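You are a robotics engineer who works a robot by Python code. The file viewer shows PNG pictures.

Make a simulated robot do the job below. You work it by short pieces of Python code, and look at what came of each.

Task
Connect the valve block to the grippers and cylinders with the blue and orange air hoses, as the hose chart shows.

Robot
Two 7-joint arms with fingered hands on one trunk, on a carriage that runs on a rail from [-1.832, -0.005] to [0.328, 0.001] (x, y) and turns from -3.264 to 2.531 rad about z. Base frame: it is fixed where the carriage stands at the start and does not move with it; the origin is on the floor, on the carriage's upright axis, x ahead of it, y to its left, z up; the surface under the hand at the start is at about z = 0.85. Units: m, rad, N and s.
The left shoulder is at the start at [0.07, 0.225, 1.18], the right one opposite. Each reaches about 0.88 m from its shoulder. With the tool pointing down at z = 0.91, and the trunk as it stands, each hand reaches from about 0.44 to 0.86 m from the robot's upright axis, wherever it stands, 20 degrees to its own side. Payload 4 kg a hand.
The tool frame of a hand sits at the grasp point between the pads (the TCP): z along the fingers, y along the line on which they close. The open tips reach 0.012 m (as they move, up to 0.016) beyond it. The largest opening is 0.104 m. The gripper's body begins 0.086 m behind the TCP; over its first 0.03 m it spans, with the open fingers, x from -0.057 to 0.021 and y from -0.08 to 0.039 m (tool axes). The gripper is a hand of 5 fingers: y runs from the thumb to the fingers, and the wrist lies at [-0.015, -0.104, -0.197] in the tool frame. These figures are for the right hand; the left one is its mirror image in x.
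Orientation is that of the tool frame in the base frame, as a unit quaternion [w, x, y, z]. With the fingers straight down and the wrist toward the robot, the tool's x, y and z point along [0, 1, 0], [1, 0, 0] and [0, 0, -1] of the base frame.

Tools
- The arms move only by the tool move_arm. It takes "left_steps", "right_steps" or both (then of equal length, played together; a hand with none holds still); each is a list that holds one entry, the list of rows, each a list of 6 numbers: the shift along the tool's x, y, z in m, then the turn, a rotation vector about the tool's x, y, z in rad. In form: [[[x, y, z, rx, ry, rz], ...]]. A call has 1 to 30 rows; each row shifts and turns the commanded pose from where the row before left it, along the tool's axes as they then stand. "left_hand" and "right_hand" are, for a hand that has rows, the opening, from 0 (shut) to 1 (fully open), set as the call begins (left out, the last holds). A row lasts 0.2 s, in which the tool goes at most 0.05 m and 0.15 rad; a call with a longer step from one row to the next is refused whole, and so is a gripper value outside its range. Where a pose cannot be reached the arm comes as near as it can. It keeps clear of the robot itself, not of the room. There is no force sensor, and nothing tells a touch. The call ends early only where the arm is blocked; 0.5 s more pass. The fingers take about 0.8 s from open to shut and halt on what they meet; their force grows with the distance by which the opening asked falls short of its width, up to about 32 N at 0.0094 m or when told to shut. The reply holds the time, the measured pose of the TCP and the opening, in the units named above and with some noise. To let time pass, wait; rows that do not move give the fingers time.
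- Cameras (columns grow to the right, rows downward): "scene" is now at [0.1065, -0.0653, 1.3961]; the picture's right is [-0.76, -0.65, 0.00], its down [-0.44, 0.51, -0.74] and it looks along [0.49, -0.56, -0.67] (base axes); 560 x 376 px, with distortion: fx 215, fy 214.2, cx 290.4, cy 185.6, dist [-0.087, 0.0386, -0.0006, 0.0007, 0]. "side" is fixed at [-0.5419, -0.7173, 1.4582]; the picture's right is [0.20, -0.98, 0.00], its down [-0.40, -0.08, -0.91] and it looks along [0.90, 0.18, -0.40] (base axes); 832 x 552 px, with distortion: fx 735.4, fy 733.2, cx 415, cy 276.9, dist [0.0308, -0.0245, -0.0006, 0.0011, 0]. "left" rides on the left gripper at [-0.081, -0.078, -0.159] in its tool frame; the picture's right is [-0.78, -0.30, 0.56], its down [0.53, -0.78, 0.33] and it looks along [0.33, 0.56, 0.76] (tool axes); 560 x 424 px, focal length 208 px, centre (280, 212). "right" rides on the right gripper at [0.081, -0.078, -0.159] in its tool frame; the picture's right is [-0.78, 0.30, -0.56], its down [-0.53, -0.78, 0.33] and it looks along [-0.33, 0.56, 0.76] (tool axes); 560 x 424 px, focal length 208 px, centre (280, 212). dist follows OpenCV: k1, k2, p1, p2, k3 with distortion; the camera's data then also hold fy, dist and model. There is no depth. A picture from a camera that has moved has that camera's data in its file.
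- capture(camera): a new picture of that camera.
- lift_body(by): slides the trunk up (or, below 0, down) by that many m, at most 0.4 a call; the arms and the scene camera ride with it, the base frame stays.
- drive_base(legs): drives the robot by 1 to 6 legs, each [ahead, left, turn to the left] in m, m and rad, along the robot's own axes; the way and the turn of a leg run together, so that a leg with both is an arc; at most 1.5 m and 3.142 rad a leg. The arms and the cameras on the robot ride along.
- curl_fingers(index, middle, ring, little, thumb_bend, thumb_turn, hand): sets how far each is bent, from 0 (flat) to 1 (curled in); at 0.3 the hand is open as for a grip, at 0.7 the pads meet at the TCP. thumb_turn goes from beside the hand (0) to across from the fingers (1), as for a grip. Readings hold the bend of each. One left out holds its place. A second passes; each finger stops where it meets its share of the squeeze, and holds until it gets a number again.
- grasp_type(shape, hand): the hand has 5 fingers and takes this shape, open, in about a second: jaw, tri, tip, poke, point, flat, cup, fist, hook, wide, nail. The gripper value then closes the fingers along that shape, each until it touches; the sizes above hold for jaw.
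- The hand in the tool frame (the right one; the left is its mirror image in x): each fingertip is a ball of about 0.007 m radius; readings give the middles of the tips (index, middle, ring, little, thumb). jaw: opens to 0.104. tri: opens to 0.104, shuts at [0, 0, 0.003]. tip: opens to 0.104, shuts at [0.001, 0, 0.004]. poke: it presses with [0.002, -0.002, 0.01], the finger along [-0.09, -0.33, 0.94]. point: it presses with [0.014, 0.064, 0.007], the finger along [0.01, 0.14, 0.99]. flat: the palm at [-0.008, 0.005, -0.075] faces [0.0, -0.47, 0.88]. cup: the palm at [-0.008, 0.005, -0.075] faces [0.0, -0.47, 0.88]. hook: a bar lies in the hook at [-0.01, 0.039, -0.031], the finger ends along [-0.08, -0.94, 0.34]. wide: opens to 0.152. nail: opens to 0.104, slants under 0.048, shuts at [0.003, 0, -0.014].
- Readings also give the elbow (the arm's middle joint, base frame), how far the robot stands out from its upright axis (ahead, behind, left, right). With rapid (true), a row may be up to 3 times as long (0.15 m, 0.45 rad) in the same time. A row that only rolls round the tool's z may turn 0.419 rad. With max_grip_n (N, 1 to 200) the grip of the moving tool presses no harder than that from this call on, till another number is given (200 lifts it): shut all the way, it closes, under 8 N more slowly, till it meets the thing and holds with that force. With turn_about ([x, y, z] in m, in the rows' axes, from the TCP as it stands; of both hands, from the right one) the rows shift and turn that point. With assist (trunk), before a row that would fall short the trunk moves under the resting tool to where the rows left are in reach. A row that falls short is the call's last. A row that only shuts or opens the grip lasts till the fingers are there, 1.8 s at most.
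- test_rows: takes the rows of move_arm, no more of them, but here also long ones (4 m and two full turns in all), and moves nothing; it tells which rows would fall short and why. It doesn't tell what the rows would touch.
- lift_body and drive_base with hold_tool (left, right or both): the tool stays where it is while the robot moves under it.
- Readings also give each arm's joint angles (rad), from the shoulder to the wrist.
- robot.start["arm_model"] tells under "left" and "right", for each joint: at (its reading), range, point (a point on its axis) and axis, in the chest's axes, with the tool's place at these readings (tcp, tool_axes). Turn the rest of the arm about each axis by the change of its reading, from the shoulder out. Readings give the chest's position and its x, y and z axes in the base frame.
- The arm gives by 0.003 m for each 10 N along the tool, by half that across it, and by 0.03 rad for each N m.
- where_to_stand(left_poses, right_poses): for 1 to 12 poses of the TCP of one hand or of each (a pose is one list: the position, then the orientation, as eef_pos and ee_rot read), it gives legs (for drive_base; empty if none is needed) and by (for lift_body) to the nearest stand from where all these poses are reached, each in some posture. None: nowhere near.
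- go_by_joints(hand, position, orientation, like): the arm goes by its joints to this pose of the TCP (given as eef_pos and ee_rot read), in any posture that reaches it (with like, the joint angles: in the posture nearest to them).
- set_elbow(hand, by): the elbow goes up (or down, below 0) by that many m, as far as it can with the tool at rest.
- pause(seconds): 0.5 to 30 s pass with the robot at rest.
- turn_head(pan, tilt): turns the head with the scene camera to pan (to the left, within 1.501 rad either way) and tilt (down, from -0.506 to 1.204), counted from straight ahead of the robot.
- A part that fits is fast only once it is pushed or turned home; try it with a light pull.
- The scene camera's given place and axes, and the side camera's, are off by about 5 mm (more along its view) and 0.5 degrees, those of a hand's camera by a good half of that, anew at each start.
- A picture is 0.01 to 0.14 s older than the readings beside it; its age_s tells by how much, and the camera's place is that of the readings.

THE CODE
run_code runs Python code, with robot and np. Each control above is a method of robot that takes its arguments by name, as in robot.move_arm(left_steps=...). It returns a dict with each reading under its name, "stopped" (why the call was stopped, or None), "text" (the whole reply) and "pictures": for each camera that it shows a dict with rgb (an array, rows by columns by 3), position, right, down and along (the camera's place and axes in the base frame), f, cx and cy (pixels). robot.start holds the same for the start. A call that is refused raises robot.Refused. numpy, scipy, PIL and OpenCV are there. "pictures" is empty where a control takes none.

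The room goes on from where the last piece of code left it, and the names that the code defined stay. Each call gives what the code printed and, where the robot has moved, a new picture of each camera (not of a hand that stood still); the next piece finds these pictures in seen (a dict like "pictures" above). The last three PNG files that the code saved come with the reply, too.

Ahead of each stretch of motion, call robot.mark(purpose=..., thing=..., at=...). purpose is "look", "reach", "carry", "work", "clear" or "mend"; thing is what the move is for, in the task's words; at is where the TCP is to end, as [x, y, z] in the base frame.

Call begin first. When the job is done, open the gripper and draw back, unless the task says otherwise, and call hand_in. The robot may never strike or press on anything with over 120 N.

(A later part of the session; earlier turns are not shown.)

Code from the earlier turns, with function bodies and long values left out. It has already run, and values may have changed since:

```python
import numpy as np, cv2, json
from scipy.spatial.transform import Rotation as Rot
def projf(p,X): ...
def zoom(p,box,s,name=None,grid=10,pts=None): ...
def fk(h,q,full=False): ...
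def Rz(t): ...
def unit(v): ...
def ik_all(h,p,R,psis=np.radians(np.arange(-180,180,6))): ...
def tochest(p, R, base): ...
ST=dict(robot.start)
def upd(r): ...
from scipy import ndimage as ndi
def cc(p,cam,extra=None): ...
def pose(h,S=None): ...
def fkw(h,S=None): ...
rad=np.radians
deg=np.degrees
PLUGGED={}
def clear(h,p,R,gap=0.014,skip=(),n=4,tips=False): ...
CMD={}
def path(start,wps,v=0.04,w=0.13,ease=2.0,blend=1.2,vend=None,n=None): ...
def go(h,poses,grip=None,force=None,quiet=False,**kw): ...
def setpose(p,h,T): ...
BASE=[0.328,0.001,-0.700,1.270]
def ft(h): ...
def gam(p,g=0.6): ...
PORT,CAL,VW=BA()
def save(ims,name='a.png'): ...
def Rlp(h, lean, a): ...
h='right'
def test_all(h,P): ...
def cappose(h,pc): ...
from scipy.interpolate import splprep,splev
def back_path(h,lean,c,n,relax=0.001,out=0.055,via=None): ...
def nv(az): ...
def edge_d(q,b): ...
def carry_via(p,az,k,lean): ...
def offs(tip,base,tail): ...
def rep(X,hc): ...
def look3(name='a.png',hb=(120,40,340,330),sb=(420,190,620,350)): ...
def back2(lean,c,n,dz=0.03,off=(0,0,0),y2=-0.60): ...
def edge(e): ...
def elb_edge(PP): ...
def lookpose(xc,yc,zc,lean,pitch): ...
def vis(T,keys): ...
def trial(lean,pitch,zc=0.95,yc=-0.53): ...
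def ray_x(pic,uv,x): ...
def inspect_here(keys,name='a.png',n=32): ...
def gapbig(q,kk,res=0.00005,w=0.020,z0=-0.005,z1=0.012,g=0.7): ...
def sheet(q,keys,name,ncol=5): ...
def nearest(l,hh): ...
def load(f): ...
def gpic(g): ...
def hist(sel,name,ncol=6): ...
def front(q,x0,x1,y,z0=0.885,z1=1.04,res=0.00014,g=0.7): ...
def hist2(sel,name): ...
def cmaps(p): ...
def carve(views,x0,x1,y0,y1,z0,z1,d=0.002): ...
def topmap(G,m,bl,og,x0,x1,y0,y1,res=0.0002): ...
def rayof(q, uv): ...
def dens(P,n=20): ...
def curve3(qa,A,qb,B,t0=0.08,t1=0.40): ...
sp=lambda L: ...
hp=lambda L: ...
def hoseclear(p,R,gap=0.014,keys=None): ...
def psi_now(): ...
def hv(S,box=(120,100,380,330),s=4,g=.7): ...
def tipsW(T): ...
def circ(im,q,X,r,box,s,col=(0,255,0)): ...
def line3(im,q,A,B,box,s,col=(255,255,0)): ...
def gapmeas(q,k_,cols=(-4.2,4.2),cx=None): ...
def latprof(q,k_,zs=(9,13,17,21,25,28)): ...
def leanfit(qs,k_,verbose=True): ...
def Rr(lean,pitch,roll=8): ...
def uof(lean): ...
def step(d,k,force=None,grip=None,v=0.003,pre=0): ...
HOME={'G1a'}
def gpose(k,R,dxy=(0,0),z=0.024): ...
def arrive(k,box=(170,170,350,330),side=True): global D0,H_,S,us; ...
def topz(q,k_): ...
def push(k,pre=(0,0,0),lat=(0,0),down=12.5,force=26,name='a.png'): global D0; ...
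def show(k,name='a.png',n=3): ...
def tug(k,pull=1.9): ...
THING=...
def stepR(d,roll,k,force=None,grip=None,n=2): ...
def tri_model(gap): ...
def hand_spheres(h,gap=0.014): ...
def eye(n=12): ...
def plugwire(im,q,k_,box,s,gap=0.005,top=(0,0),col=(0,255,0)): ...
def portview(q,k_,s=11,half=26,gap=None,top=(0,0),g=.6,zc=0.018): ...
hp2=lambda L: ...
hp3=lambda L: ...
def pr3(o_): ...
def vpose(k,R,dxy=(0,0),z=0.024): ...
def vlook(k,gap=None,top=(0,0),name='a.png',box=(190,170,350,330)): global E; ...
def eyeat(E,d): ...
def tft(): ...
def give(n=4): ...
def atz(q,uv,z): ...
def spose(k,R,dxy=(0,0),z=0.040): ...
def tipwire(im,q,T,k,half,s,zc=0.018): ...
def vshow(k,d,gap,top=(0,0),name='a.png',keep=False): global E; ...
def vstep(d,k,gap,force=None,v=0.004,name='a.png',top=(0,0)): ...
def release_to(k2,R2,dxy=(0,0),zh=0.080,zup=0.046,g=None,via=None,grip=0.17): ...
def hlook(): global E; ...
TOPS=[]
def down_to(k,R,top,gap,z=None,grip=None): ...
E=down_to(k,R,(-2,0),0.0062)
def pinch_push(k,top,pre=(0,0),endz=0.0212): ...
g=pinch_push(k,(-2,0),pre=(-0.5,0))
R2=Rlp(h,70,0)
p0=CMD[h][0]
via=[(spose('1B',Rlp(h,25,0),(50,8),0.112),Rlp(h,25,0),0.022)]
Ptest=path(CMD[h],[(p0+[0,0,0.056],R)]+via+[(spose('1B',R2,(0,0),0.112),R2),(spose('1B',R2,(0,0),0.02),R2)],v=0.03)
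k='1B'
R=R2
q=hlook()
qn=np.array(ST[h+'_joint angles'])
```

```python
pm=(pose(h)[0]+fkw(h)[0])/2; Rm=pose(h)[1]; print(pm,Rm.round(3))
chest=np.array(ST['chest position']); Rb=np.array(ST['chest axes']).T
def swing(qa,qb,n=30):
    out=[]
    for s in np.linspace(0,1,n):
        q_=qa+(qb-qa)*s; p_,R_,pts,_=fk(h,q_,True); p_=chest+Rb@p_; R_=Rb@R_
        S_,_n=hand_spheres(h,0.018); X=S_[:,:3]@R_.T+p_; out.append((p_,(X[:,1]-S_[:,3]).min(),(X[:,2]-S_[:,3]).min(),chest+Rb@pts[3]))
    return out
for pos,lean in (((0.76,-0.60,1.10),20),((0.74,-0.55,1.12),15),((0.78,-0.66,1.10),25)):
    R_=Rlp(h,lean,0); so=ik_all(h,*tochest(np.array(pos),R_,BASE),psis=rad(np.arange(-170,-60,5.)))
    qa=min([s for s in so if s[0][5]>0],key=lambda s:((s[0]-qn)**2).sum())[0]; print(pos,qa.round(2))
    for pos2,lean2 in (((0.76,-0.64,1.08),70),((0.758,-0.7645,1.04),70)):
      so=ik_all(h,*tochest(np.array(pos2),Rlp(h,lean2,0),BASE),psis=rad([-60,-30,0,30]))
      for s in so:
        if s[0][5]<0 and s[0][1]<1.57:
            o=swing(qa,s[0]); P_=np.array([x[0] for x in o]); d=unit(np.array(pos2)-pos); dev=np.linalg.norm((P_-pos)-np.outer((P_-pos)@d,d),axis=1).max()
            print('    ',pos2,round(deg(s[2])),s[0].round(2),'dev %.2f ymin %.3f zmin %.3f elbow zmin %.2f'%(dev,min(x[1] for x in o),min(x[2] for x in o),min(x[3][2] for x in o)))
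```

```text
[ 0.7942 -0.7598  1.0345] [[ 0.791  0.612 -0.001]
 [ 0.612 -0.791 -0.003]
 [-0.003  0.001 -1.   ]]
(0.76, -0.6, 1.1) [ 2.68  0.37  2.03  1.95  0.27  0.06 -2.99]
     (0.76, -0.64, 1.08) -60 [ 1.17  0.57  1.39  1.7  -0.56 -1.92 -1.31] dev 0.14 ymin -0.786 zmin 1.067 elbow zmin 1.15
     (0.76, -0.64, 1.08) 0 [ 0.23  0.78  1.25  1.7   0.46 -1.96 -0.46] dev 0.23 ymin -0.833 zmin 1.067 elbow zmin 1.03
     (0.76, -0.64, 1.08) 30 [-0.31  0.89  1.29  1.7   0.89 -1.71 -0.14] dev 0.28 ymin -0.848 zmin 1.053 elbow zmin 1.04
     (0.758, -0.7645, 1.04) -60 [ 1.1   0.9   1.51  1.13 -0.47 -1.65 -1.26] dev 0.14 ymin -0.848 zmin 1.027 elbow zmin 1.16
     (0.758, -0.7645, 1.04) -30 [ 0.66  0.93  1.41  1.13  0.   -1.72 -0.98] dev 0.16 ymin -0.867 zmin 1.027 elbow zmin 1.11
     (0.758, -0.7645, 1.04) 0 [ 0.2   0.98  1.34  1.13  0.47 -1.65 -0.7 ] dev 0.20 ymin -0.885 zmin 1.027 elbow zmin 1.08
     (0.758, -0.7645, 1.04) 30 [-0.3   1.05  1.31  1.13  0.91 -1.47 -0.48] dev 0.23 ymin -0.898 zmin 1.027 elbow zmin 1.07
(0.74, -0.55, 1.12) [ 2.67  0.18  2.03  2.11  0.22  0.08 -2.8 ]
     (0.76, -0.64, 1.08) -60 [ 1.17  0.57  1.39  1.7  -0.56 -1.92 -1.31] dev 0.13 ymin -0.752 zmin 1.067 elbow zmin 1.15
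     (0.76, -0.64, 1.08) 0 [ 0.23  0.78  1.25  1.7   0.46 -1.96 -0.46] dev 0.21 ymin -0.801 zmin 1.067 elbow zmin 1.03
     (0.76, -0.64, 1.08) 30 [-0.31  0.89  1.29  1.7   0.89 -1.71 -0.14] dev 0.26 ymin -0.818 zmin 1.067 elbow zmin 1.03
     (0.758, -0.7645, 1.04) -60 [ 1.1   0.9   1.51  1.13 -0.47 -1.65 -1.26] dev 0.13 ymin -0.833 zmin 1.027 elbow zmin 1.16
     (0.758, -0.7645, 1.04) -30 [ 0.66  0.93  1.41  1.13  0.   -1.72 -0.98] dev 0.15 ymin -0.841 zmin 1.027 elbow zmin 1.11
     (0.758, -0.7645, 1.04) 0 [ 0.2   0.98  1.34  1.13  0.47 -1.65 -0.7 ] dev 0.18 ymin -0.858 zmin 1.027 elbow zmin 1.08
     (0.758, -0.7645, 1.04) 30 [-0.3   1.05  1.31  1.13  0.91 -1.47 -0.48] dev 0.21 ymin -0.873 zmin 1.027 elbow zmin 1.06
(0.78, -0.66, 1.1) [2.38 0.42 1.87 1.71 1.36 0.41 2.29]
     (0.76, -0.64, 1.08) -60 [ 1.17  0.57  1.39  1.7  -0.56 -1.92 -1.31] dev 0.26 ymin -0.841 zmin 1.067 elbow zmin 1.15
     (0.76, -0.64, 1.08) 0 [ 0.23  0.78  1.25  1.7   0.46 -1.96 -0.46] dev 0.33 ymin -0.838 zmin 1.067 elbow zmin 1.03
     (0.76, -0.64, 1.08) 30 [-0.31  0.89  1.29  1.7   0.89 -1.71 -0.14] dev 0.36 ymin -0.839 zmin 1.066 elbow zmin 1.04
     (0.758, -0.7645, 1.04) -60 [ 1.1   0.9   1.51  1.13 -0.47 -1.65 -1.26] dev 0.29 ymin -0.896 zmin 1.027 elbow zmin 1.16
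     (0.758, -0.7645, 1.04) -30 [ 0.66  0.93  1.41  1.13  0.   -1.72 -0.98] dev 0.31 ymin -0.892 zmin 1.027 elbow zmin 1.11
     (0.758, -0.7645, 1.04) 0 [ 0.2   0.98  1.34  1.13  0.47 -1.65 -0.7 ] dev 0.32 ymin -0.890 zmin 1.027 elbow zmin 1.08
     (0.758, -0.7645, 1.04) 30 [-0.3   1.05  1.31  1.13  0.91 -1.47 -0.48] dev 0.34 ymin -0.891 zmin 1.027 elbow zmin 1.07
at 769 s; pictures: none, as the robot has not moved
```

```python
for dz in (0,0.07,0.12):
    B_=list(BASE); B_[3]=1.2524+dz; print('dz',dz)
    for kk,lean,z in (('1B',85,0.02),('1B',70,0.11),('1A',0,0.11),('2A',55,0.11),('2B',65,0.11),('3A',10,0.11),('5A',20,0.10),('C1i',0,0.10),('C3i',0,0.10),('C3o',0,0.02)):
        R_=Rlp(h,lean,0); so=[s for s in ik_all(h,*tochest(spose(kk,R_,(0,0),z),R_,B_),psis=rad([-30,0,30,50])) if s[0][5]<0 and s[0][1]<1.57]
        print('   ',kk,lean,[(round(deg(s[2])),'q1 %.2f q4 %.2f q6 %.2f'%(s[0][0],s[0][3],s[0][5])) for s in so])
```

```text
dz 0
    1B 85 [(-30, 'q1 0.52 q4 0.87 q6 -1.61'), (0, 'q1 0.15 q4 0.87 q6 -1.54'), (30, 'q1 -0.22 q4 0.87 q6 -1.38'), (50, 'q1 -0.48 q4 0.87 q6 -1.24')]
    1B 70 [(-30, 'q1 0.65 q4 1.12 q6 -1.71'), (0, 'q1 0.19 q4 1.12 q6 -1.65'), (30, 'q1 -0.30 q4 1.12 q6 -1.46'), (50, 'q1 -0.67 q4 1.12 q6 -1.30')]
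    1A 0 [(-30, 'q1 0.76 q4 1.53 q6 -1.56'), (0, 'q1 0.36 q4 1.53 q6 -1.76'), (30, 'q1 -0.07 q4 1.53 q6 -1.81'), (50, 'q1 -0.42 q4 1.53 q6 -1.75')]
    2A 55 [(-30, 'q1 0.59 q4 1.56 q6 -1.82'), (0, 'q1 0.11 q4 1.56 q6 -1.77'), (30, 'q1 -0.40 q4 1.56 q6 -1.57'), (50, 'q1 -0.75 q4 1.56 q6 -1.37')]
    2B 65 [(-30, 'q1 0.57 q4 1.25 q6 -1.77'), (0, 'q1 0.08 q4 1.25 q6 -1.70'), (30, 'q1 -0.42 q4 1.25 q6 -1.50'), (50, 'q1 -0.77 q4 1.25 q6 -1.32')]
    3A 10 [(-30, 'q1 0.62 q4 1.74 q6 -1.65'), (0, 'q1 0.15 q4 1.74 q6 -1.80'), (30, 'q1 -0.35 q4 1.74 q6 -1.77'), (50, 'q1 -0.71 q4 1.74 q6 -1.67')]
    5A 20 [(-30, 'q1 0.47 q4 1.84 q6 -1.77'), (0, 'q1 -0.03 q4 1.84 q6 -1.81'), (30, 'q1 -0.52 q4 1.84 q6 -1.69'), (50, 'q1 -0.85 q4 1.84 q6 -1.53')]
    C1i 0 [(-30, 'q1 0.37 q4 1.88 q6 -1.72'), (0, 'q1 -0.12 q4 1.88 q6 -1.82'), (30, 'q1 -0.59 q4 1.88 q6 -1.75'), (50, 'q1 -0.90 q4 1.88 q6 -1.62')]
    C3i 0 [(-30, 'q1 0.04 q4 1.81 q6 -1.79'), (0, 'q1 -0.35 q4 1.81 q6 -1.80'), (30, 'q1 -0.73 q4 1.81 q6 -1.65'), (50, 'q1 -0.98 q4 1.81 q6 -1.48')]
    C3o 0 [(-30, 'q1 0.02 q4 1.52 q6 -1.50'), (0, 'q1 -0.32 q4 1.52 q6 -1.50'), (30, 'q1 -0.67 q4 1.52 q6 -1.39'), (50, 'q1 -0.91 q4 1.52 q6 -1.25')]
dz 0.07
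    1B 85 [(-30, 'q1 0.43 q4 0.72 q6 -1.45'), (0, 'q1 0.14 q4 0.72 q6 -1.38'), (30, 'q1 -0.15 q4 0.72 q6 -1.25'), (50, 'q1 -0.34 q4 0.72 q6 -1.13')]
    1B 70 [(-30, 'q1 0.55 q4 1.08 q6 -1.59'), (0, 'q1 0.15 q4 1.08 q6 -1.52'), (30, 'q1 -0.26 q4 1.08 q6 -1.35'), (50, 'q1 -0.55 q4 1.08 q6 -1.19')]
    1A 0 [(-30, 'q1 0.66 q4 1.49 q6 -1.42'), (0, 'q1 0.29 q4 1.49 q6 -1.61'), (30, 'q1 -0.10 q4 1.49 q6 -1.67'), (50, 'q1 -0.38 q4 1.49 q6 -1.62')]
    2A 55 [(-30, 'q1 0.52 q4 1.52 q6 -1.68'), (0, 'q1 0.09 q4 1.52 q6 -1.62'), (30, 'q1 -0.36 q4 1.52 q6 -1.43'), (50, 'q1 -0.66 q4 1.52 q6 -1.25')]
    2B 65 [(-30, 'q1 0.49 q4 1.21 q6 -1.64'), (0, 'q1 0.07 q4 1.21 q6 -1.57'), (30, 'q1 -0.36 q4 1.21 q6 -1.38'), (50, 'q1 -0.66 q4 1.21 q6 -1.21')]
    3A 10 [(-30, 'q1 0.55 q4 1.71 q6 -1.50'), (0, 'q1 0.11 q4 1.71 q6 -1.63'), (30, 'q1 -0.33 q4 1.71 q6 -1.61'), (50, 'q1 -0.64 q4 1.71 q6 -1.53')]
    5A 20 [(-30, 'q1 0.43 q4 1.80 q6 -1.60'), (0, 'q1 -0.02 q4 1.80 q6 -1.63'), (30, 'q1 -0.47 q4 1.80 q6 -1.53'), (50, 'q1 -0.77 q4 1.80 q6 -1.39')]
    C1i 0 [(-30, 'q1 0.36 q4 1.84 q6 -1.56'), (0, 'q1 -0.09 q4 1.84 q6 -1.64'), (30, 'q1 -0.52 q4 1.84 q6 -1.58'), (50, 'q1 -0.81 q4 1.84 q6 -1.48')]
    C3i 0 [(-30, 'q1 0.09 q4 1.76 q6 -1.63'), (0, 'q1 -0.26 q4 1.76 q6 -1.63'), (30, 'q1 -0.63 q4 1.76 q6 -1.49'), (50, 'q1 -0.89 q4 1.76 q6 -1.34')]
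    C3o 0 [(-30, 'q1 0.03 q4 1.43 q6 -1.33'), (0, 'q1 -0.27 q4 1.43 q6 -1.33'), (30, 'q1 -0.60 q4 1.43 q6 -1.22'), (50, 'q1 -0.82 q4 1.43 q6 -1.10')]
dz 0.12
    1B 85 [(-30, 'q1 0.37 q4 0.52 q6 -1.29'), (0, 'q1 0.15 q4 0.52 q6 -1.24'), (30, 'q1 -0.07 q4 0.52 q6 -1.13'), (50, 'q1 -0.20 q4 0.52 q6 -1.05')]
    1B 70 [(-30, 'q1 0.50 q4 1.01 q6 -1.48'), (0, 'q1 0.14 q4 1.01 q6 -1.41'), (30, 'q1 -0.22 q4 1.01 q6 -1.25'), (50, 'q1 -0.47 q4 1.01 q6 -1.10')]
    1A 0 [(-30, 'q1 0.61 q4 1.44 q6 -1.32'), (0, 'q1 0.25 q4 1.44 q6 -1.49'), (30, 'q1 -0.10 q4 1.44 q6 -1.55'), (50, 'q1 -0.35 q4 1.44 q6 -1.52')]
    2A 55 [(-30, 'q1 0.48 q4 1.47 q6 -1.56'), (0, 'q1 0.07 q4 1.47 q6 -1.50'), (30, 'q1 -0.33 q4 1.47 q6 -1.32'), (50, 'q1 -0.61 q4 1.47 q6 -1.15')]
    2B 65 [(-30, 'q1 0.44 q4 1.15 q6 -1.54'), (0, 'q1 0.06 q4 1.15 q6 -1.46'), (30, 'q1 -0.33 q4 1.15 q6 -1.28'), (50, 'q1 -0.59 q4 1.15 q6 -1.12')]
    3A 10 [(-30, 'q1 0.50 q4 1.65 q6 -1.38'), (0, 'q1 0.09 q4 1.65 q6 -1.50'), (30, 'q1 -0.32 q4 1.65 q6 -1.49'), (50, 'q1 -0.60 q4 1.65 q6 -1.42')]
    5A 20 [(-30, 'q1 0.40 q4 1.74 q6 -1.47'), (0, 'q1 -0.02 q4 1.74 q6 -1.50'), (30, 'q1 -0.44 q4 1.74 q6 -1.40'), (50, 'q1 -0.72 q4 1.74 q6 -1.28')]
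    C1i 0 [(-30, 'q1 0.34 q4 1.78 q6 -1.43'), (0, 'q1 -0.07 q4 1.78 q6 -1.50'), (30, 'q1 -0.48 q4 1.78 q6 -1.45'), (50, 'q1 -0.76 q4 1.78 q6 -1.36')]
    C3i 0 [(-30, 'q1 0.12 q4 1.70 q6 -1.50'), (0, 'q1 -0.22 q4 1.70 q6 -1.49'), (30, 'q1 -0.58 q4 1.70 q6 -1.37'), (50, 'q1 -0.83 q4 1.70 q6 -1.23')]
    C3o 0 [(-30, 'q1 0.03 q4 1.33 q6 -1.20'), (0, 'q1 -0.25 q4 1.33 q6 -1.19'), (30, 'q1 -0.55 q4 1.33 q6 -1.09'), (50, 'q1 -0.77 q4 1.33 q6 -0.98')]
at 769 s; pictures: none, as the robot has not moved
```

```python
robot.mark(purpose='mend',thing='arm at its joint limits: draw back to change posture',at=[0.76,-0.56,1.11])
r=upd(robot.lift_body(by=0.06)); BASE[3]=ST['chest position'][2]
pm=(pose(h)[0]+fkw(h)[0])/2; CMD[h]=(pm,pose(h)[1]); print(pm,BASE)
P=path(CMD[h],[(pm+[0,0.05,0.004],Rlp(h,22,0)),(np.array([0.765,-0.56,1.11]),Rlp(h,10,0))],v=0.04,w=0.11)
txt=test_all(h,P); print(txt)
if txt.startswith('every row'): r=go(h,P)
```

```text
[ 0.7948 -0.7593  1.0936] [0.328, 0.001, np.float64(0.23542385401623006), 1.311]
every row is in reach
right fingertips at the last pose, as now bent (base frame): [[0.768, -0.575, 1.106], [0.755, -0.557, 1.157], [0.739, -0.557, 1.165], [0.727, -0.558, 1.172], [0.762, -0.543, 1.107]]
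t=772.5 right at [ 0.7638 -0.5592  1.1085] meas-cmd [-1.2  0.8 -1.5] [ 0.07  0.47 -0.02] fk-cmd [-0.4  0.5 -0.4] gap 0.0185 q [2.452, 0.283, 2.133, 2.026, -0.031, 0.012, -2.339] elbow [0.6809, -0.2583, 1.5533] chest z 1.3111
at 773 s; pictures: scene, right, left, side
```

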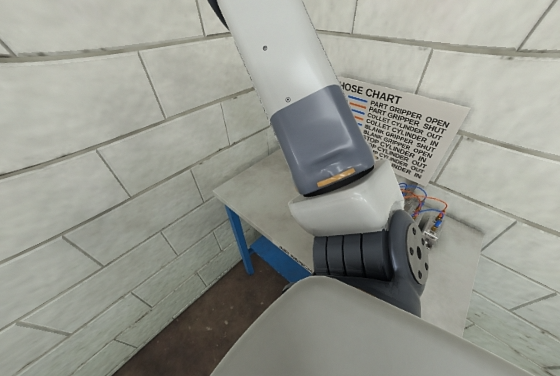

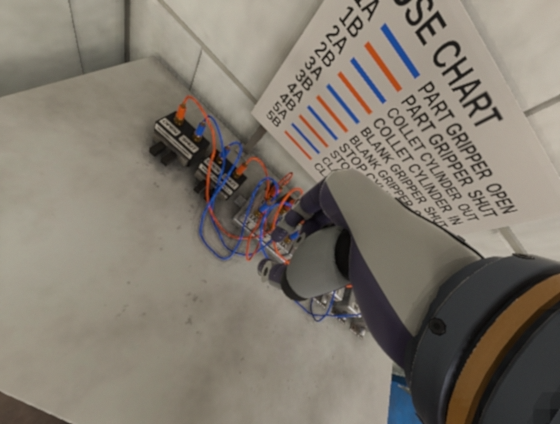

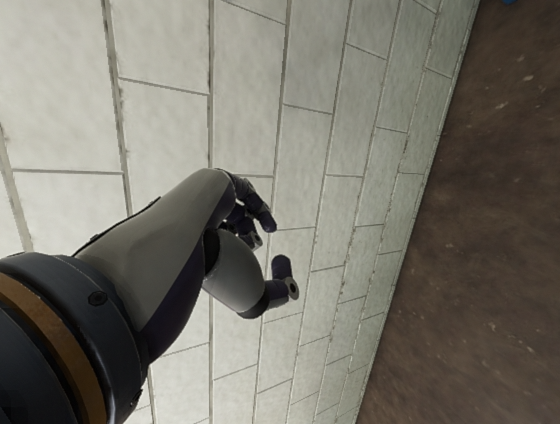

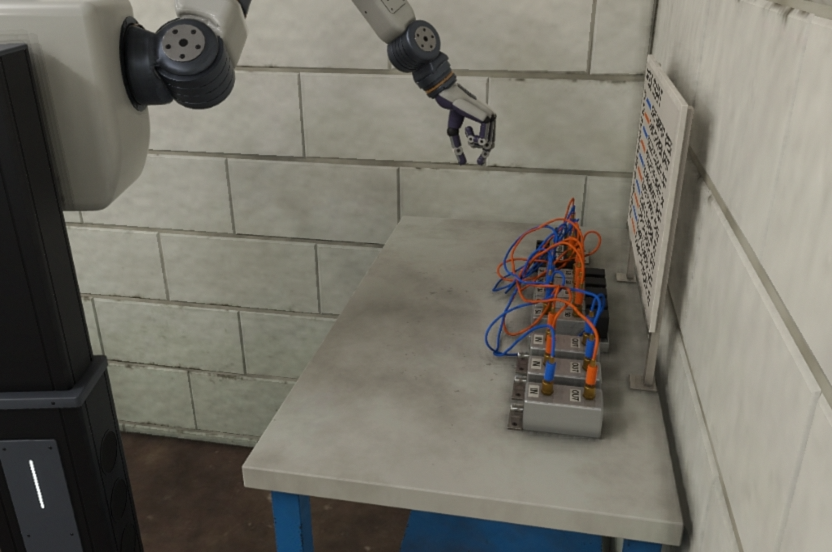

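```python
chest=np.array(ST['chest position']); Rb=np.array(ST['chest axes']).T; qn=np.array(ST[h+'_joint angles'])
pos2=np.array([0.76,-0.61,1.085]); R2=Rlp(h,45,0); cands=[]
for s in ik_all(h,*tochest(pos2,R2,BASE),psis=rad([-30,-15,0,15])):
    if s[0][5]<0 and s[0][1]<1.57:
        o=swing(qn,s[0]); P_=np.array([x[0] for x in o]); d=unit(pos2-P_[0]); dev=np.linalg.norm((P_-P_[0])-np.outer((P_-P_[0])@d,d),axis=1).max()
        print(round(deg(s[2])),s[0].round(2),'dev %.2f ymin %.3f zmin %.3f'%(dev,min(x[1] for x in o),min(x[2] for x in o))); cands.append((dev,min(x[1] for x in o),s))
best=[c for c in cands if c[0]<0.19 and c[1]>-0.80]
if best:
    s=best[-1][2]; qq=Rot.from_matrix(R2).as_quat(); robot.mark(purpose='mend',thing='arm posture with room at the wrist, for the valve block plugs',at=[float(x) for x in pos2])
    try:
        r=upd(robot.go_by_joints(hand=h,position=[float(x) for x in pos2],orientation=[float(qq[3]),float(qq[0]),float(qq[1]),float(qq[2])],like=[float(x) for x in s[0]]))
        CMD[h]=(pos2,R2); print(r['text'][:400]); print((pose(h)[0]-pos2)*1e3,(fkw(h)[0]-pos2)*1e3,ST[h+'_joint angles'],ST[h+'_elbow'])
    except robot.Refused as e: print('refused',e)
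```

```text
-30 [ 0.66  0.4   1.28  1.91 -0.29 -1.82 -0.58] dev 0.14 ymin -0.745 zmin 1.074
-15 [ 0.44  0.47  1.21  1.91 -0.08 -1.86 -0.36] dev 0.17 ymin -0.763 zmin 1.074
0 [ 0.22  0.55  1.16  1.91  0.13 -1.86 -0.13] dev 0.20 ymin -0.780 zmin 1.074
15 [-0.01  0.63  1.13  1.91  0.33 -1.81  0.09] dev 0.24 ymin -0.795 zmin 1.074
t: 776.3
left_eef_pos: [0.684, 0.3942, 1.1994]
left_ee_rot: [-0.143, 0.841, 0.448, 0.266]
left_finger_gap: 0.0234
left_shape: nail
left_bend: [0.72, 0.93, 0.95, 0.96, 0.5, 1.0]
left_fingertips: [[-0.003, 0.0186, -0.0139], [0.0087, -0.004, -0.0474], [0.0246, -0.0066, -0.0545], [0.036, -0.0088, -0.0619], [-0.0021, -0.0192, -0.0152]]
left_joint angles: [1.763, 1.513, -1.513, 2.508, 1.117, -1.145, 0.0
[ 0.3 -0.2  0.2] [0.286  0.6306 0.8976] [0.815, 0.365, 1.344, 1.909, -0.426, -1.765, -0.737] [0.7031, -0.2816, 1.1026]
at 776 s; pictures: scene, right, side
```

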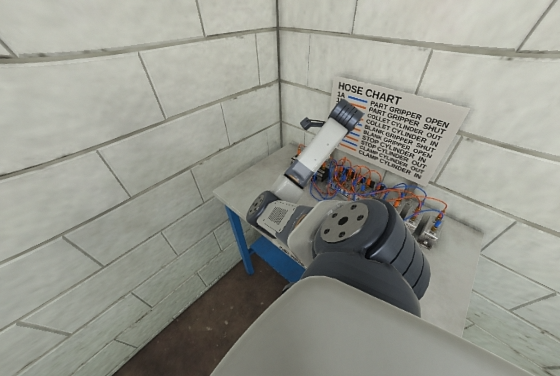

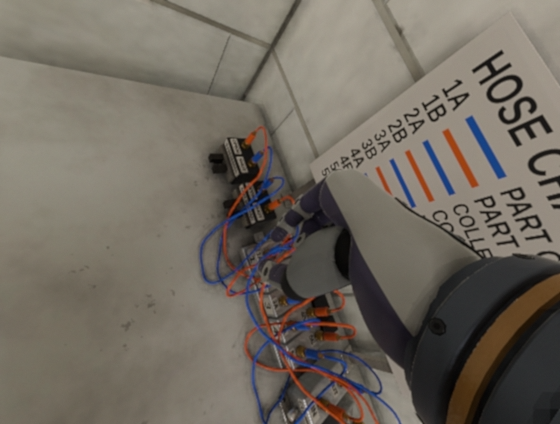

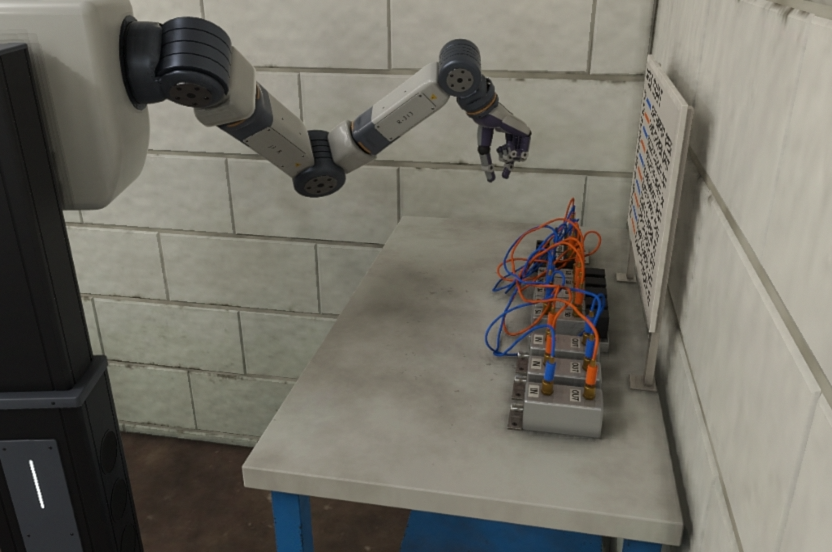

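```python
OFF=np.array([0.3,0.3,0.2])*1e-3; q=hlook()
def gox(P,**kw):
    txt=test_all(h,P)
    if not txt.startswith('every row'): print(txt); return None
    return go(h,P,**kw)
k='1B'; R=Rlp(h,78,0); hov=spose(k,R,(0,0),0.112); robot.mark(purpose='reach',thing=THING[k]+', to press it home',at=[float(x) for x in spose(k,R)])
P=path(CMD[h],[(hov+[0,0.04,0.012],Rlp(h,70,0),0.035),(hov,R,0.02)],ease=1.6); print(sorted([clear(h,a,b,0.018,(),1)[0] for a,b in P])[:1])
r=gox(P); q=hlook()
save([zoom(gam(q,.6),(100,130,340,400),4.6,grid=20)],'a.png')
save([np.hstack([portview(q,kk,gap=gp,s=10,half=19,g=.5) for kk,gp in (('G2b',0),('1B',0.007),('1A',0.007),('2A',0.0075),('3A',0.007))])],'b.png')
```

```text
[(0.0244, 'chart', 'little')]
t=778.3 right at [ 0.7578 -0.7653  1.0342] meas-cmd [-0.512   0.2275 -0.1228] [0.25 0.06 0.07] fk-cmd [0.2 0.6 0.9] gap 0.0185 q [0.667, 0.915, 1.562, 0.993, -0.063, -1.648, -1.218] elbow [0.6281, -0.4477, 1.1624] chest z 1.3133
at 778 s; pictures: scene, right, side, a.png, b.png
```

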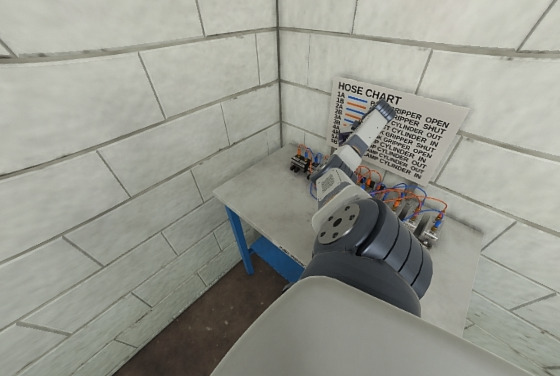

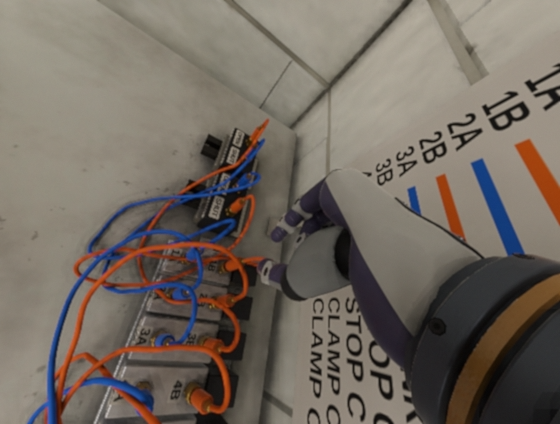

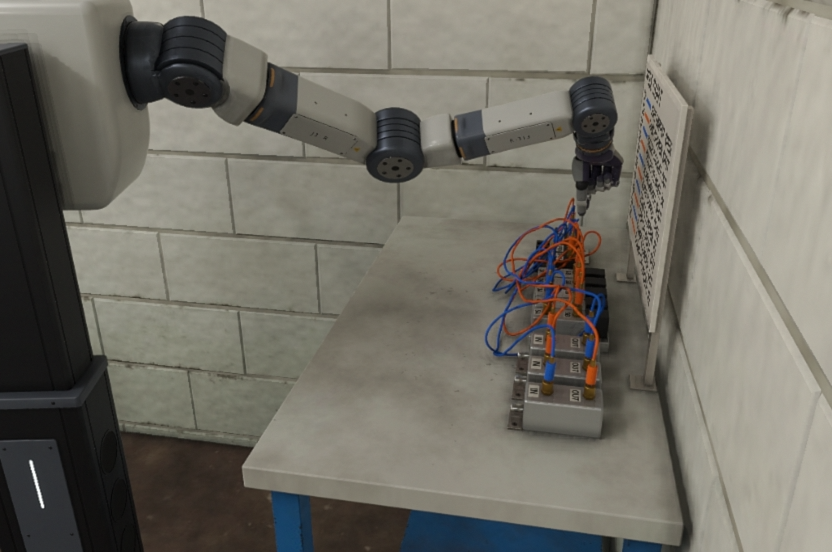

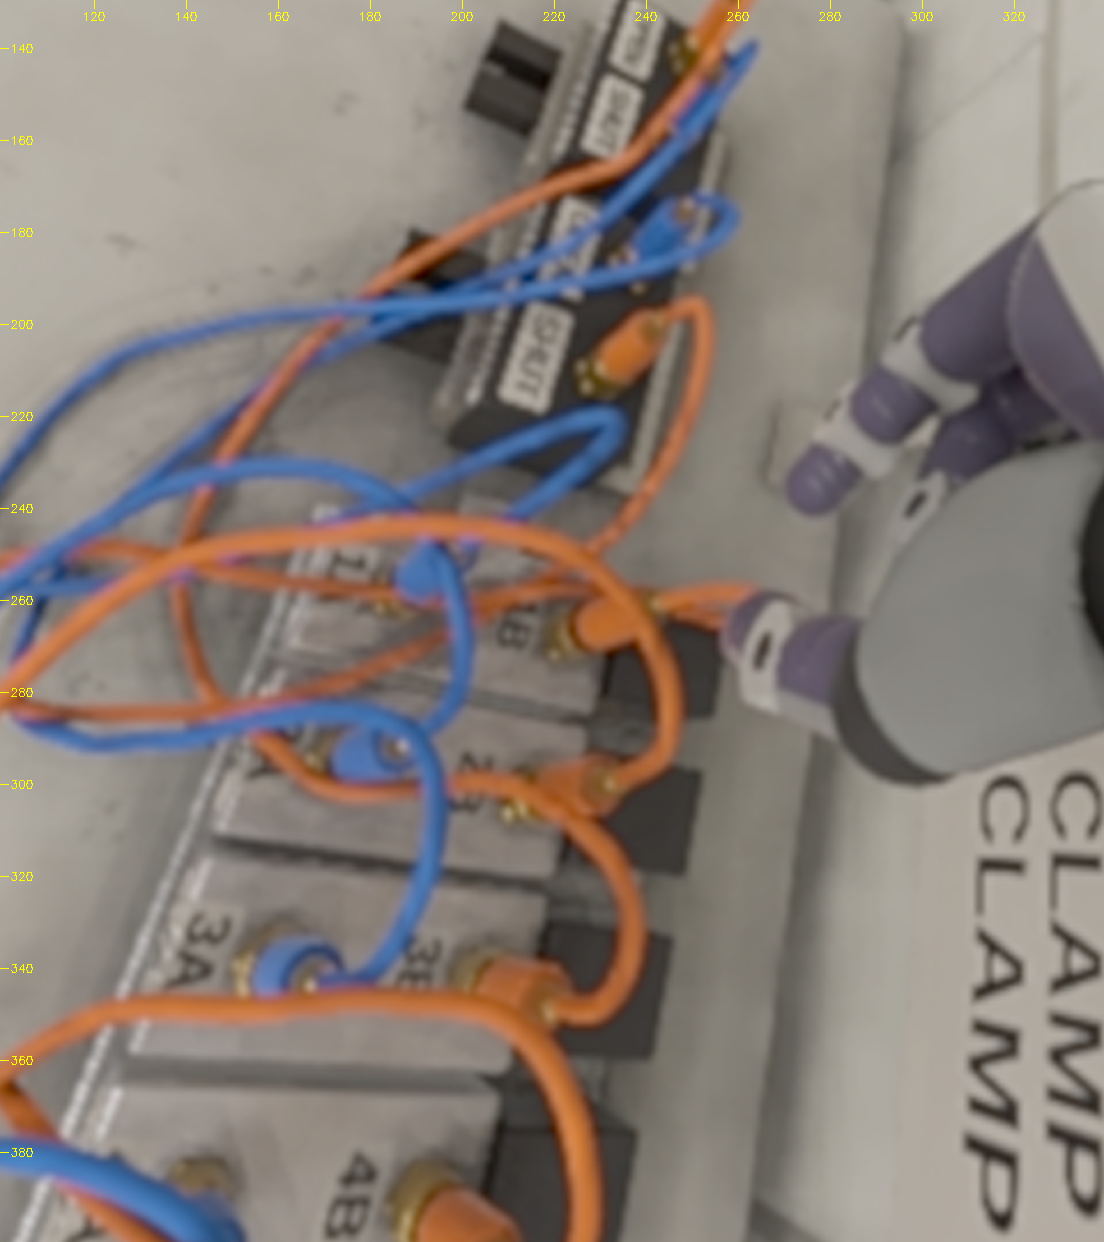

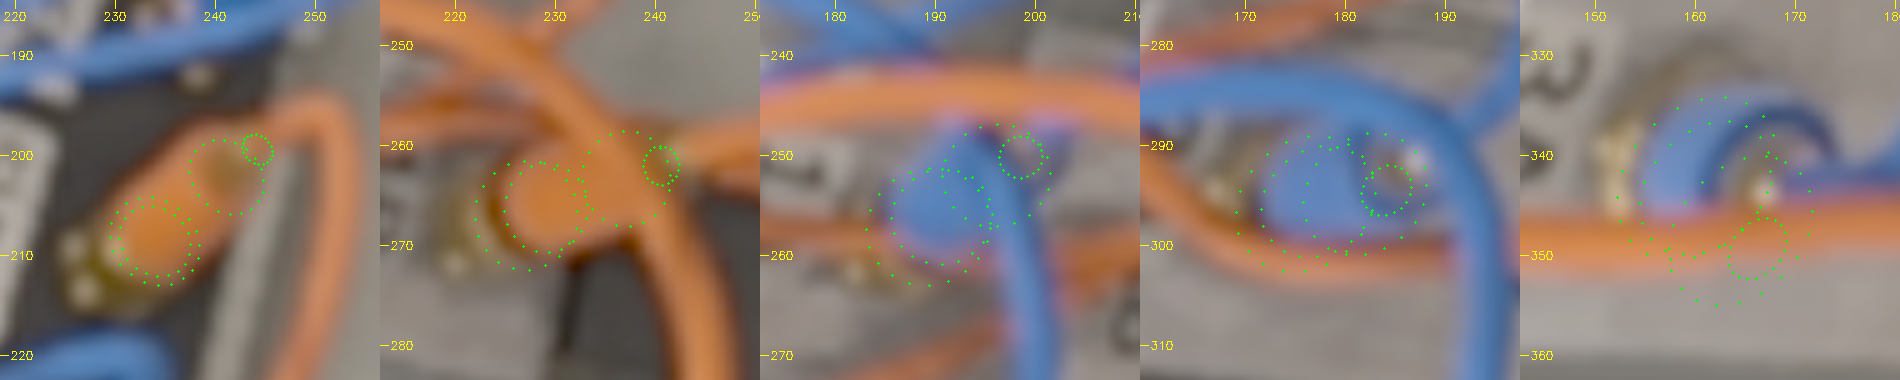

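```python
OFF=np.array([-0.6,0.4,0.2])*1e-3
qB,_=eyeat(E,OFF*1e3); pcA=TOPS[1]['pc']; qA=cc(setpose(pcA,h,cappose(h,pcA)),h)
def rays(q,U):
    U=np.array(U,float); d=q['along']+np.outer((U[:,0]-q['cx'])/q['f'],q['right'])+np.outer((U[:,1]-q['cy'])/q['f'],q['down'])
    for _ in range(6):
        e=U-projf(q,q['position']+d); d=d+np.outer(e[:,0]/q['f'],q['right'])+np.outer(e[:,1]/q['f'],q['down'])
    return d/np.linalg.norm(d,axis=1)[:,None]
def resamp(P,n):
    P=np.array(P,float); tck,_=splprep(P.T,s=0,k=min(3,len(P)-1)); X=np.array(splev(np.linspace(0,1,400),tck)).T; s=np.r_[0,np.cumsum(np.linalg.norm(np.diff(X,axis=0),axis=1))]
    return np.stack([np.interp(np.linspace(0,s[-1],n),s,X[:,i]) for i in range(X.shape[1])],1)
def match3(qa,A,qb,B,start,L,n=12):
    """3D spline of given length from `start` that best fits both image curves"""
    A=resamp(A,200); B=resamp(B,200); da=rays(qa,A[::4]); db=rays(qb,B[::4]); w=qb['position']-qa['position']
    c=da@db.T; ta=((da@w)[:,None]-c*(db@w)[None])/(1-c*c); tb=(c*(da@w)[:,None]-(db@w)[None])/(1-c*c)
    Xa=qa['position']+ta[...,None]*da[:,None]; Xb=qb['position']+tb[...,None]*db[None]; C=np.linalg.norm(Xa-Xb,axis=2)*1e3; M=(Xa+Xb)/2
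    N=len(C); Dm=np.full((N,N),1e9); bk={}; Dm[0,0]=0
    for i in range(N):
        for j in range(N):
            for a,b in ((1,1),(1,0),(0,1),(2,1),(1,2)):
                if i>=a and j>=b and Dm[i-a,j-b]<1e8:
                    st=np.linalg.norm(M[i,j]-M[i-a,j-b])*1e3; v=Dm[i-a,j-b]+C[i,j]**2*(a+b)/2+0.15*st**2
                    if v<Dm[i,j]: Dm[i,j]=v; bk[i,j]=(i-a,j-b)
    ends=[(Dm[N-1,j]/(N+j),N-1,j) for j in range(N//2,N)]+[(Dm[i,N-1]/(N+i),i,N-1) for i in range(N//2,N)]; _,i,j=min(ends); out=[]
    while (i,j)!=(0,0): out.append(M[i,j]); i,j=bk[i,j]
    out=np.array(out[::-1]); return ndi.gaussian_filter1d(out,1.5,axis=0,mode='nearest'),min(ends)[0]
zA=lambda L:[(60+(X+.5)/4.2-.5,120+(Y+.5)/4.2-.5) for X,Y in L]; zB=lambda L:[(100+(X+.5)/4.6-.5,130+(Y+.5)/4.6-.5) for X,Y in L]
CUR={'2B':([(895,848),(935,830),(943,810),(910,797),(850,803),(780,830),(700,890),(630,950),(570,1015),(520,1080),(485,1160)],[(610,785),(655,765),(672,715),(660,645),(620,585),(550,540),(450,525),(330,528),(200,555),(100,610),(0,700)]),
'2A':([(755,963),(785,950),(780,925),(740,897),(670,882),(600,893),(530,930),(470,985),(415,1060),(375,1165)],[(400,745),(440,720),(462,670),(458,600),(435,540),(390,495),(320,468),(240,465),(160,490),(80,545),(0,590)]),
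'1A':([(675,797),(715,785),(740,740),(747,680),(735,632),(700,613),(650,635),(590,695),(520,795),(450,900),(380,980),(300,1040)],[(460,555),(530,505),(590,460),(615,425),(590,415),(520,440),(420,490),(300,530),(150,575),(0,590)]),
'3A':([(830,1145),(875,1150),(892,1120),(880,1065),(840,1025),(780,1015),(700,1040),(610,1090),(520,1130),(430,1140)],[(320,980),(370,975),(410,935),(433,860),(435,780),(400,725),(340,710),(250,720),(150,742),(60,740),(15,710)]),
'3B':([(965,1000),(1005,998),(1012,970),(985,930),(920,912),(850,920),(790,950),(720,995),(640,1002),(540,993),(440,950),(370,880)],[(555,1012),(600,1010),(630,975),(635,915),(605,850),(550,800),(480,782),(400,795),(320,788),(250,735),(200,670),(180,590)]),
'G2b':([(660,455),(690,440),(725,465),(752,530),(760,600),(750,660),(715,720),(680,775),(640,870),(590,970),(510,1050),(400,1150)],[(660,315),(695,302),(705,340),(688,420),(650,500),(600,550),(540,590),(470,625),(380,665),(280,700),(150,712),(0,712)])}
HOSE={}
for kk,(A_,B_) in CUR.items():
    X,e=match3(qA,zA(A_),qB,zB(B_),None,None); HOSE[kk]=resamp(X[::3],60); print(kk,round(e,2),((HOSE[kk][::6]-PORT[kk])*1e3).round().astype(int).tolist())
def planview(x0=0.54,x1=0.86,y0=-0.82,y1=-0.60,s=4500,name='a.png',hand=None):
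    im=np.full((int((y1-y0)*s),int((x1-x0)*s),3),245,np.uint8); f=lambda X:(int((x1-X[0])*s),int((X[1]-y0)*s))
    for kk,c in PORT.items(): cv2.circle(im,f(c),int(0.006*s),(120,120,120),1); cv2.putText(im,kk,(f(c)[0]-12,f(c)[1]+45),0,.55,(0,0,0),1)
    for kk,X in HOSE.items():
        col=(40,90,200) if PLUGGED[kk]=='b' else (225,110,30)
        for a,b in zip(X[:-1],X[1:]): cv2.line(im,f(a),f(b),col,5)
        for a in X[::5]: cv2.putText(im,'%d'%((a[2]-0.9193)*1e3),(f(a)[0]+5,f(a)[1]),0,.45,(0,0,0),1)
    save([im],name)
planview()
```

```text
2B 1.49 [[2, 1, 51], [9, 0, 66], [17, 6, 79], [26, 15, 89], [34, 28, 94], [38, 44, 91], [37, 59, 85], [34, 74, 78], [29, 87, 71], [22, 99, 61]]
2A 1.01 [[2, -2, 48], [11, -5, 60], [17, -1, 72], [26, 5, 82], [38, 14, 80], [44, 26, 74], [45, 39, 67], [42, 51, 59], [35, 60, 49], [28, 67, 38]]
1A 2.3 [[1, -2, 45], [7, -6, 67], [24, -19, 68], [39, -19, 51], [39, -11, 30], [33, -3, 9], [23, 11, -7], [10, 29, -14], [-2, 47, -23], [-11, 64, -35]]
3A 1.27 [[5, 1, 55], [11, -6, 68], [25, -6, 77], [39, -1, 79], [48, 10, 71], [48, 19, 58], [45, 28, 44], [42, 36, 30], [39, 44, 16], [38, 53, 1]]
3B 2.14 [[3, 2, 53], [15, -2, 64], [30, 5, 65], [39, 17, 56], [41, 29, 43], [38, 39, 28], [36, 52, 16], [39, 61, 1], [46, 72, -11], [56, 85, -19]]
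G2b 2.5 [[-3, 1, 51], [-22, -9, 50], [-40, -12, 36], [-57, -9, 23], [-73, 1, 11], [-85, 13, -4], [-98, 29, -10], [-112, 47, -9], [-122, 67, -9], [-127, 88, -17]]
at 778 s; pictures: a.png
```

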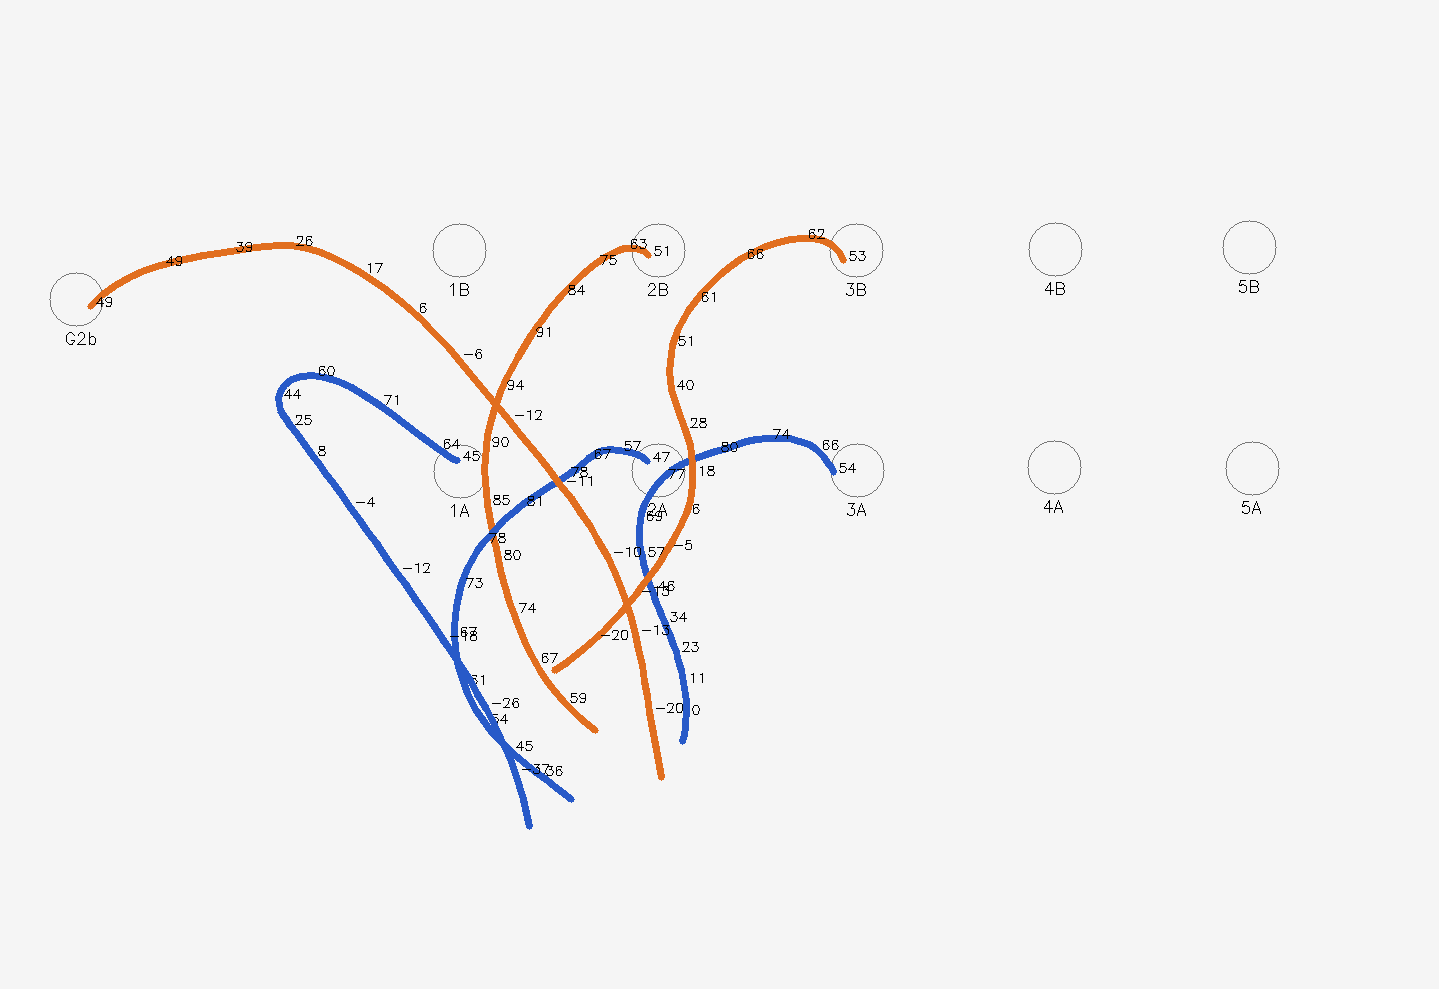

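```python
HOSE['1B']=resamp(PORT['1B']+np.array([(0,0,42),(0,-3,54),(1,-14,62),(2,-28,56),(4,-35,38),(6,-30,18),(9,-12,0),(8,15,-12)])*1e-3,40)
def hpen(p,R,gap,own=None):
    S_,names=hand_spheres(h,gap); X=S_[:,:3]@R.T+p; low=S_[:,2]>-0.013; a=b=0; who=None
    for kk,pts in HOSE.items():
        d=np.linalg.norm(X[:,None]-pts[None],axis=2).min(1)-S_[:,3]-0.0016
        pa=max(0,0.003-d[low].min())*1e3; pb=max(0,-d[~low].min())*1e3
        if pa>a: a=pa; who=kk
        b+=pb
    return a,b,who
def plan_down(k,leans,gap=0.017,z=0.040,pitches=(0,),n=6):
    out=[]
    for lean in leans:
      for pt in pitches:
        R_=Rlp(h,lean,pt); ux=uof(lean); uy=np.array([ux[1],-ux[0],0])
        for ox in (-24,-16,-8,0,8,16,24):
            for oy in ((0,) if abs(ox)<10 else (-5,0,5)):
                o=(ux*ox+uy*oy)[:2]; poses=[spose(k,R_,o,zz) for zz in np.arange(0.110,z+0.003,-0.006)]+[spose(k,R_,o*f_,z+0.003*f_) for f_ in (0.75,0.5,0.25)]+[spose(k,R_,(0,0),zz) for zz in (z,z-0.008)]
                rs=[hpen(p_+OFF,R_,gap) for p_ in poses]; a=max(rs,key=lambda r:r[0]); bm=max(r[1] for r in rs)
                out.append((round(a[0]*3+bm*0.4+np.hypot(ox,oy)*0.05+pt*0.1,1),lean,pt,o.round().tolist(),round(a[0],1),a[2],round(bm,1)))
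    for o in sorted(out)[:n]: print('  ',o)
print('1B'); plan_down('1B',(60,70,80,90))
print('1A'); plan_down('1A',(-50,-40,-30,-15,0,15,100,115))
```

```text
1B
   (np.float64(3.3), 90, 0, [-0.0, -8.0], 0, None, np.float64(7.4))
   (np.float64(3.7), 90, 0, [-0.0, -16.0], 0, None, np.float64(7.4))
   (np.float64(4.1), 90, 0, [-0.0, -24.0], 0, None, np.float64(7.4))
   (np.float64(4.9), 70, 0, [-4.0, -24.0], 0, None, np.float64(9.2))
   (np.float64(5.1), 70, 0, [-1.0, -17.0], 0, None, np.float64(10.7))
   (np.float64(5.1), 80, 0, [-3.0, -16.0], 0, None, np.float64(10.8))
1A
   (np.float64(5.0), -30, 0, [7.0, -4.0], 0, None, np.float64(11.6))
   (np.float64(6.9), -30, 0, [14.0, -8.0], 0, None, np.float64(15.2))
   (np.float64(7.1), -40, 0, [12.0, -10.0], 0, None, np.float64(15.8))
   (np.float64(7.1), -40, 0, [15.0, -6.0], 0, None, np.float64(15.8))
   (np.float64(7.4), -30, 0, [21.0, -12.0], 0, None, np.float64(15.5))
   (np.float64(7.5), -40, 0, [18.0, -15.0], 0, None, np.float64(15.8))
at 778 s; pictures: none, as the robot has not moved
```

```python
def down_to(k,R,top,gap,o=(0,0),z=None,grip=None,zstart=None):
    z=z or gap+0.0345; pg=spose(k,R,np.array(top)*0.93,z); o3=np.array([o[0],o[1],0])*1e-3
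    wp=[]
    if zstart: wp.append((np.r_[(pg+o3)[:2],spose(k,R,(0,0),zstart)[2]],R,0.016))
    wp+=[(pg+o3+[0,0,0.022],R,0.016)]+([(pg+o3+[0,0,0.005],R,0.010),(pg,R,0.007)] if np.hypot(*o)>3 else [(pg,R,0.009)])
    P=path(CMD[h],wp,ease=1.2,w=0.12); print(' clear',sorted([clear(h,a+OFF,b,0.018,(k,),1)[0] for a,b in P])[0])
    r=gox(P,grip=grip,quiet=True); ft(h); print(' give',give(0)[0].round(1))
    return vshow(k,(0,0,0),gap,top)
R=Rlp(h,88,0); E=down_to('1B',R,(0,0),0.0072,o=(0,-7),zstart=0.10)
```

```text
clear (0.0134, '2B', 'thumb')
 tips idx [ 1.  15.   3.8] mid [ -8.9  -3.9 -46.5] thumb [ -0.2 -16.9   2.6] bend [0.62, 0.93, 0.95, 0.96, 0.63, 1.0]
 give [0.7 0.1 0.7]
 tips [[16.0, -0.3, 41.2], [-15.9, -0.3, 42.4]]
at 780 s; pictures: scene, right, side, a.png
```

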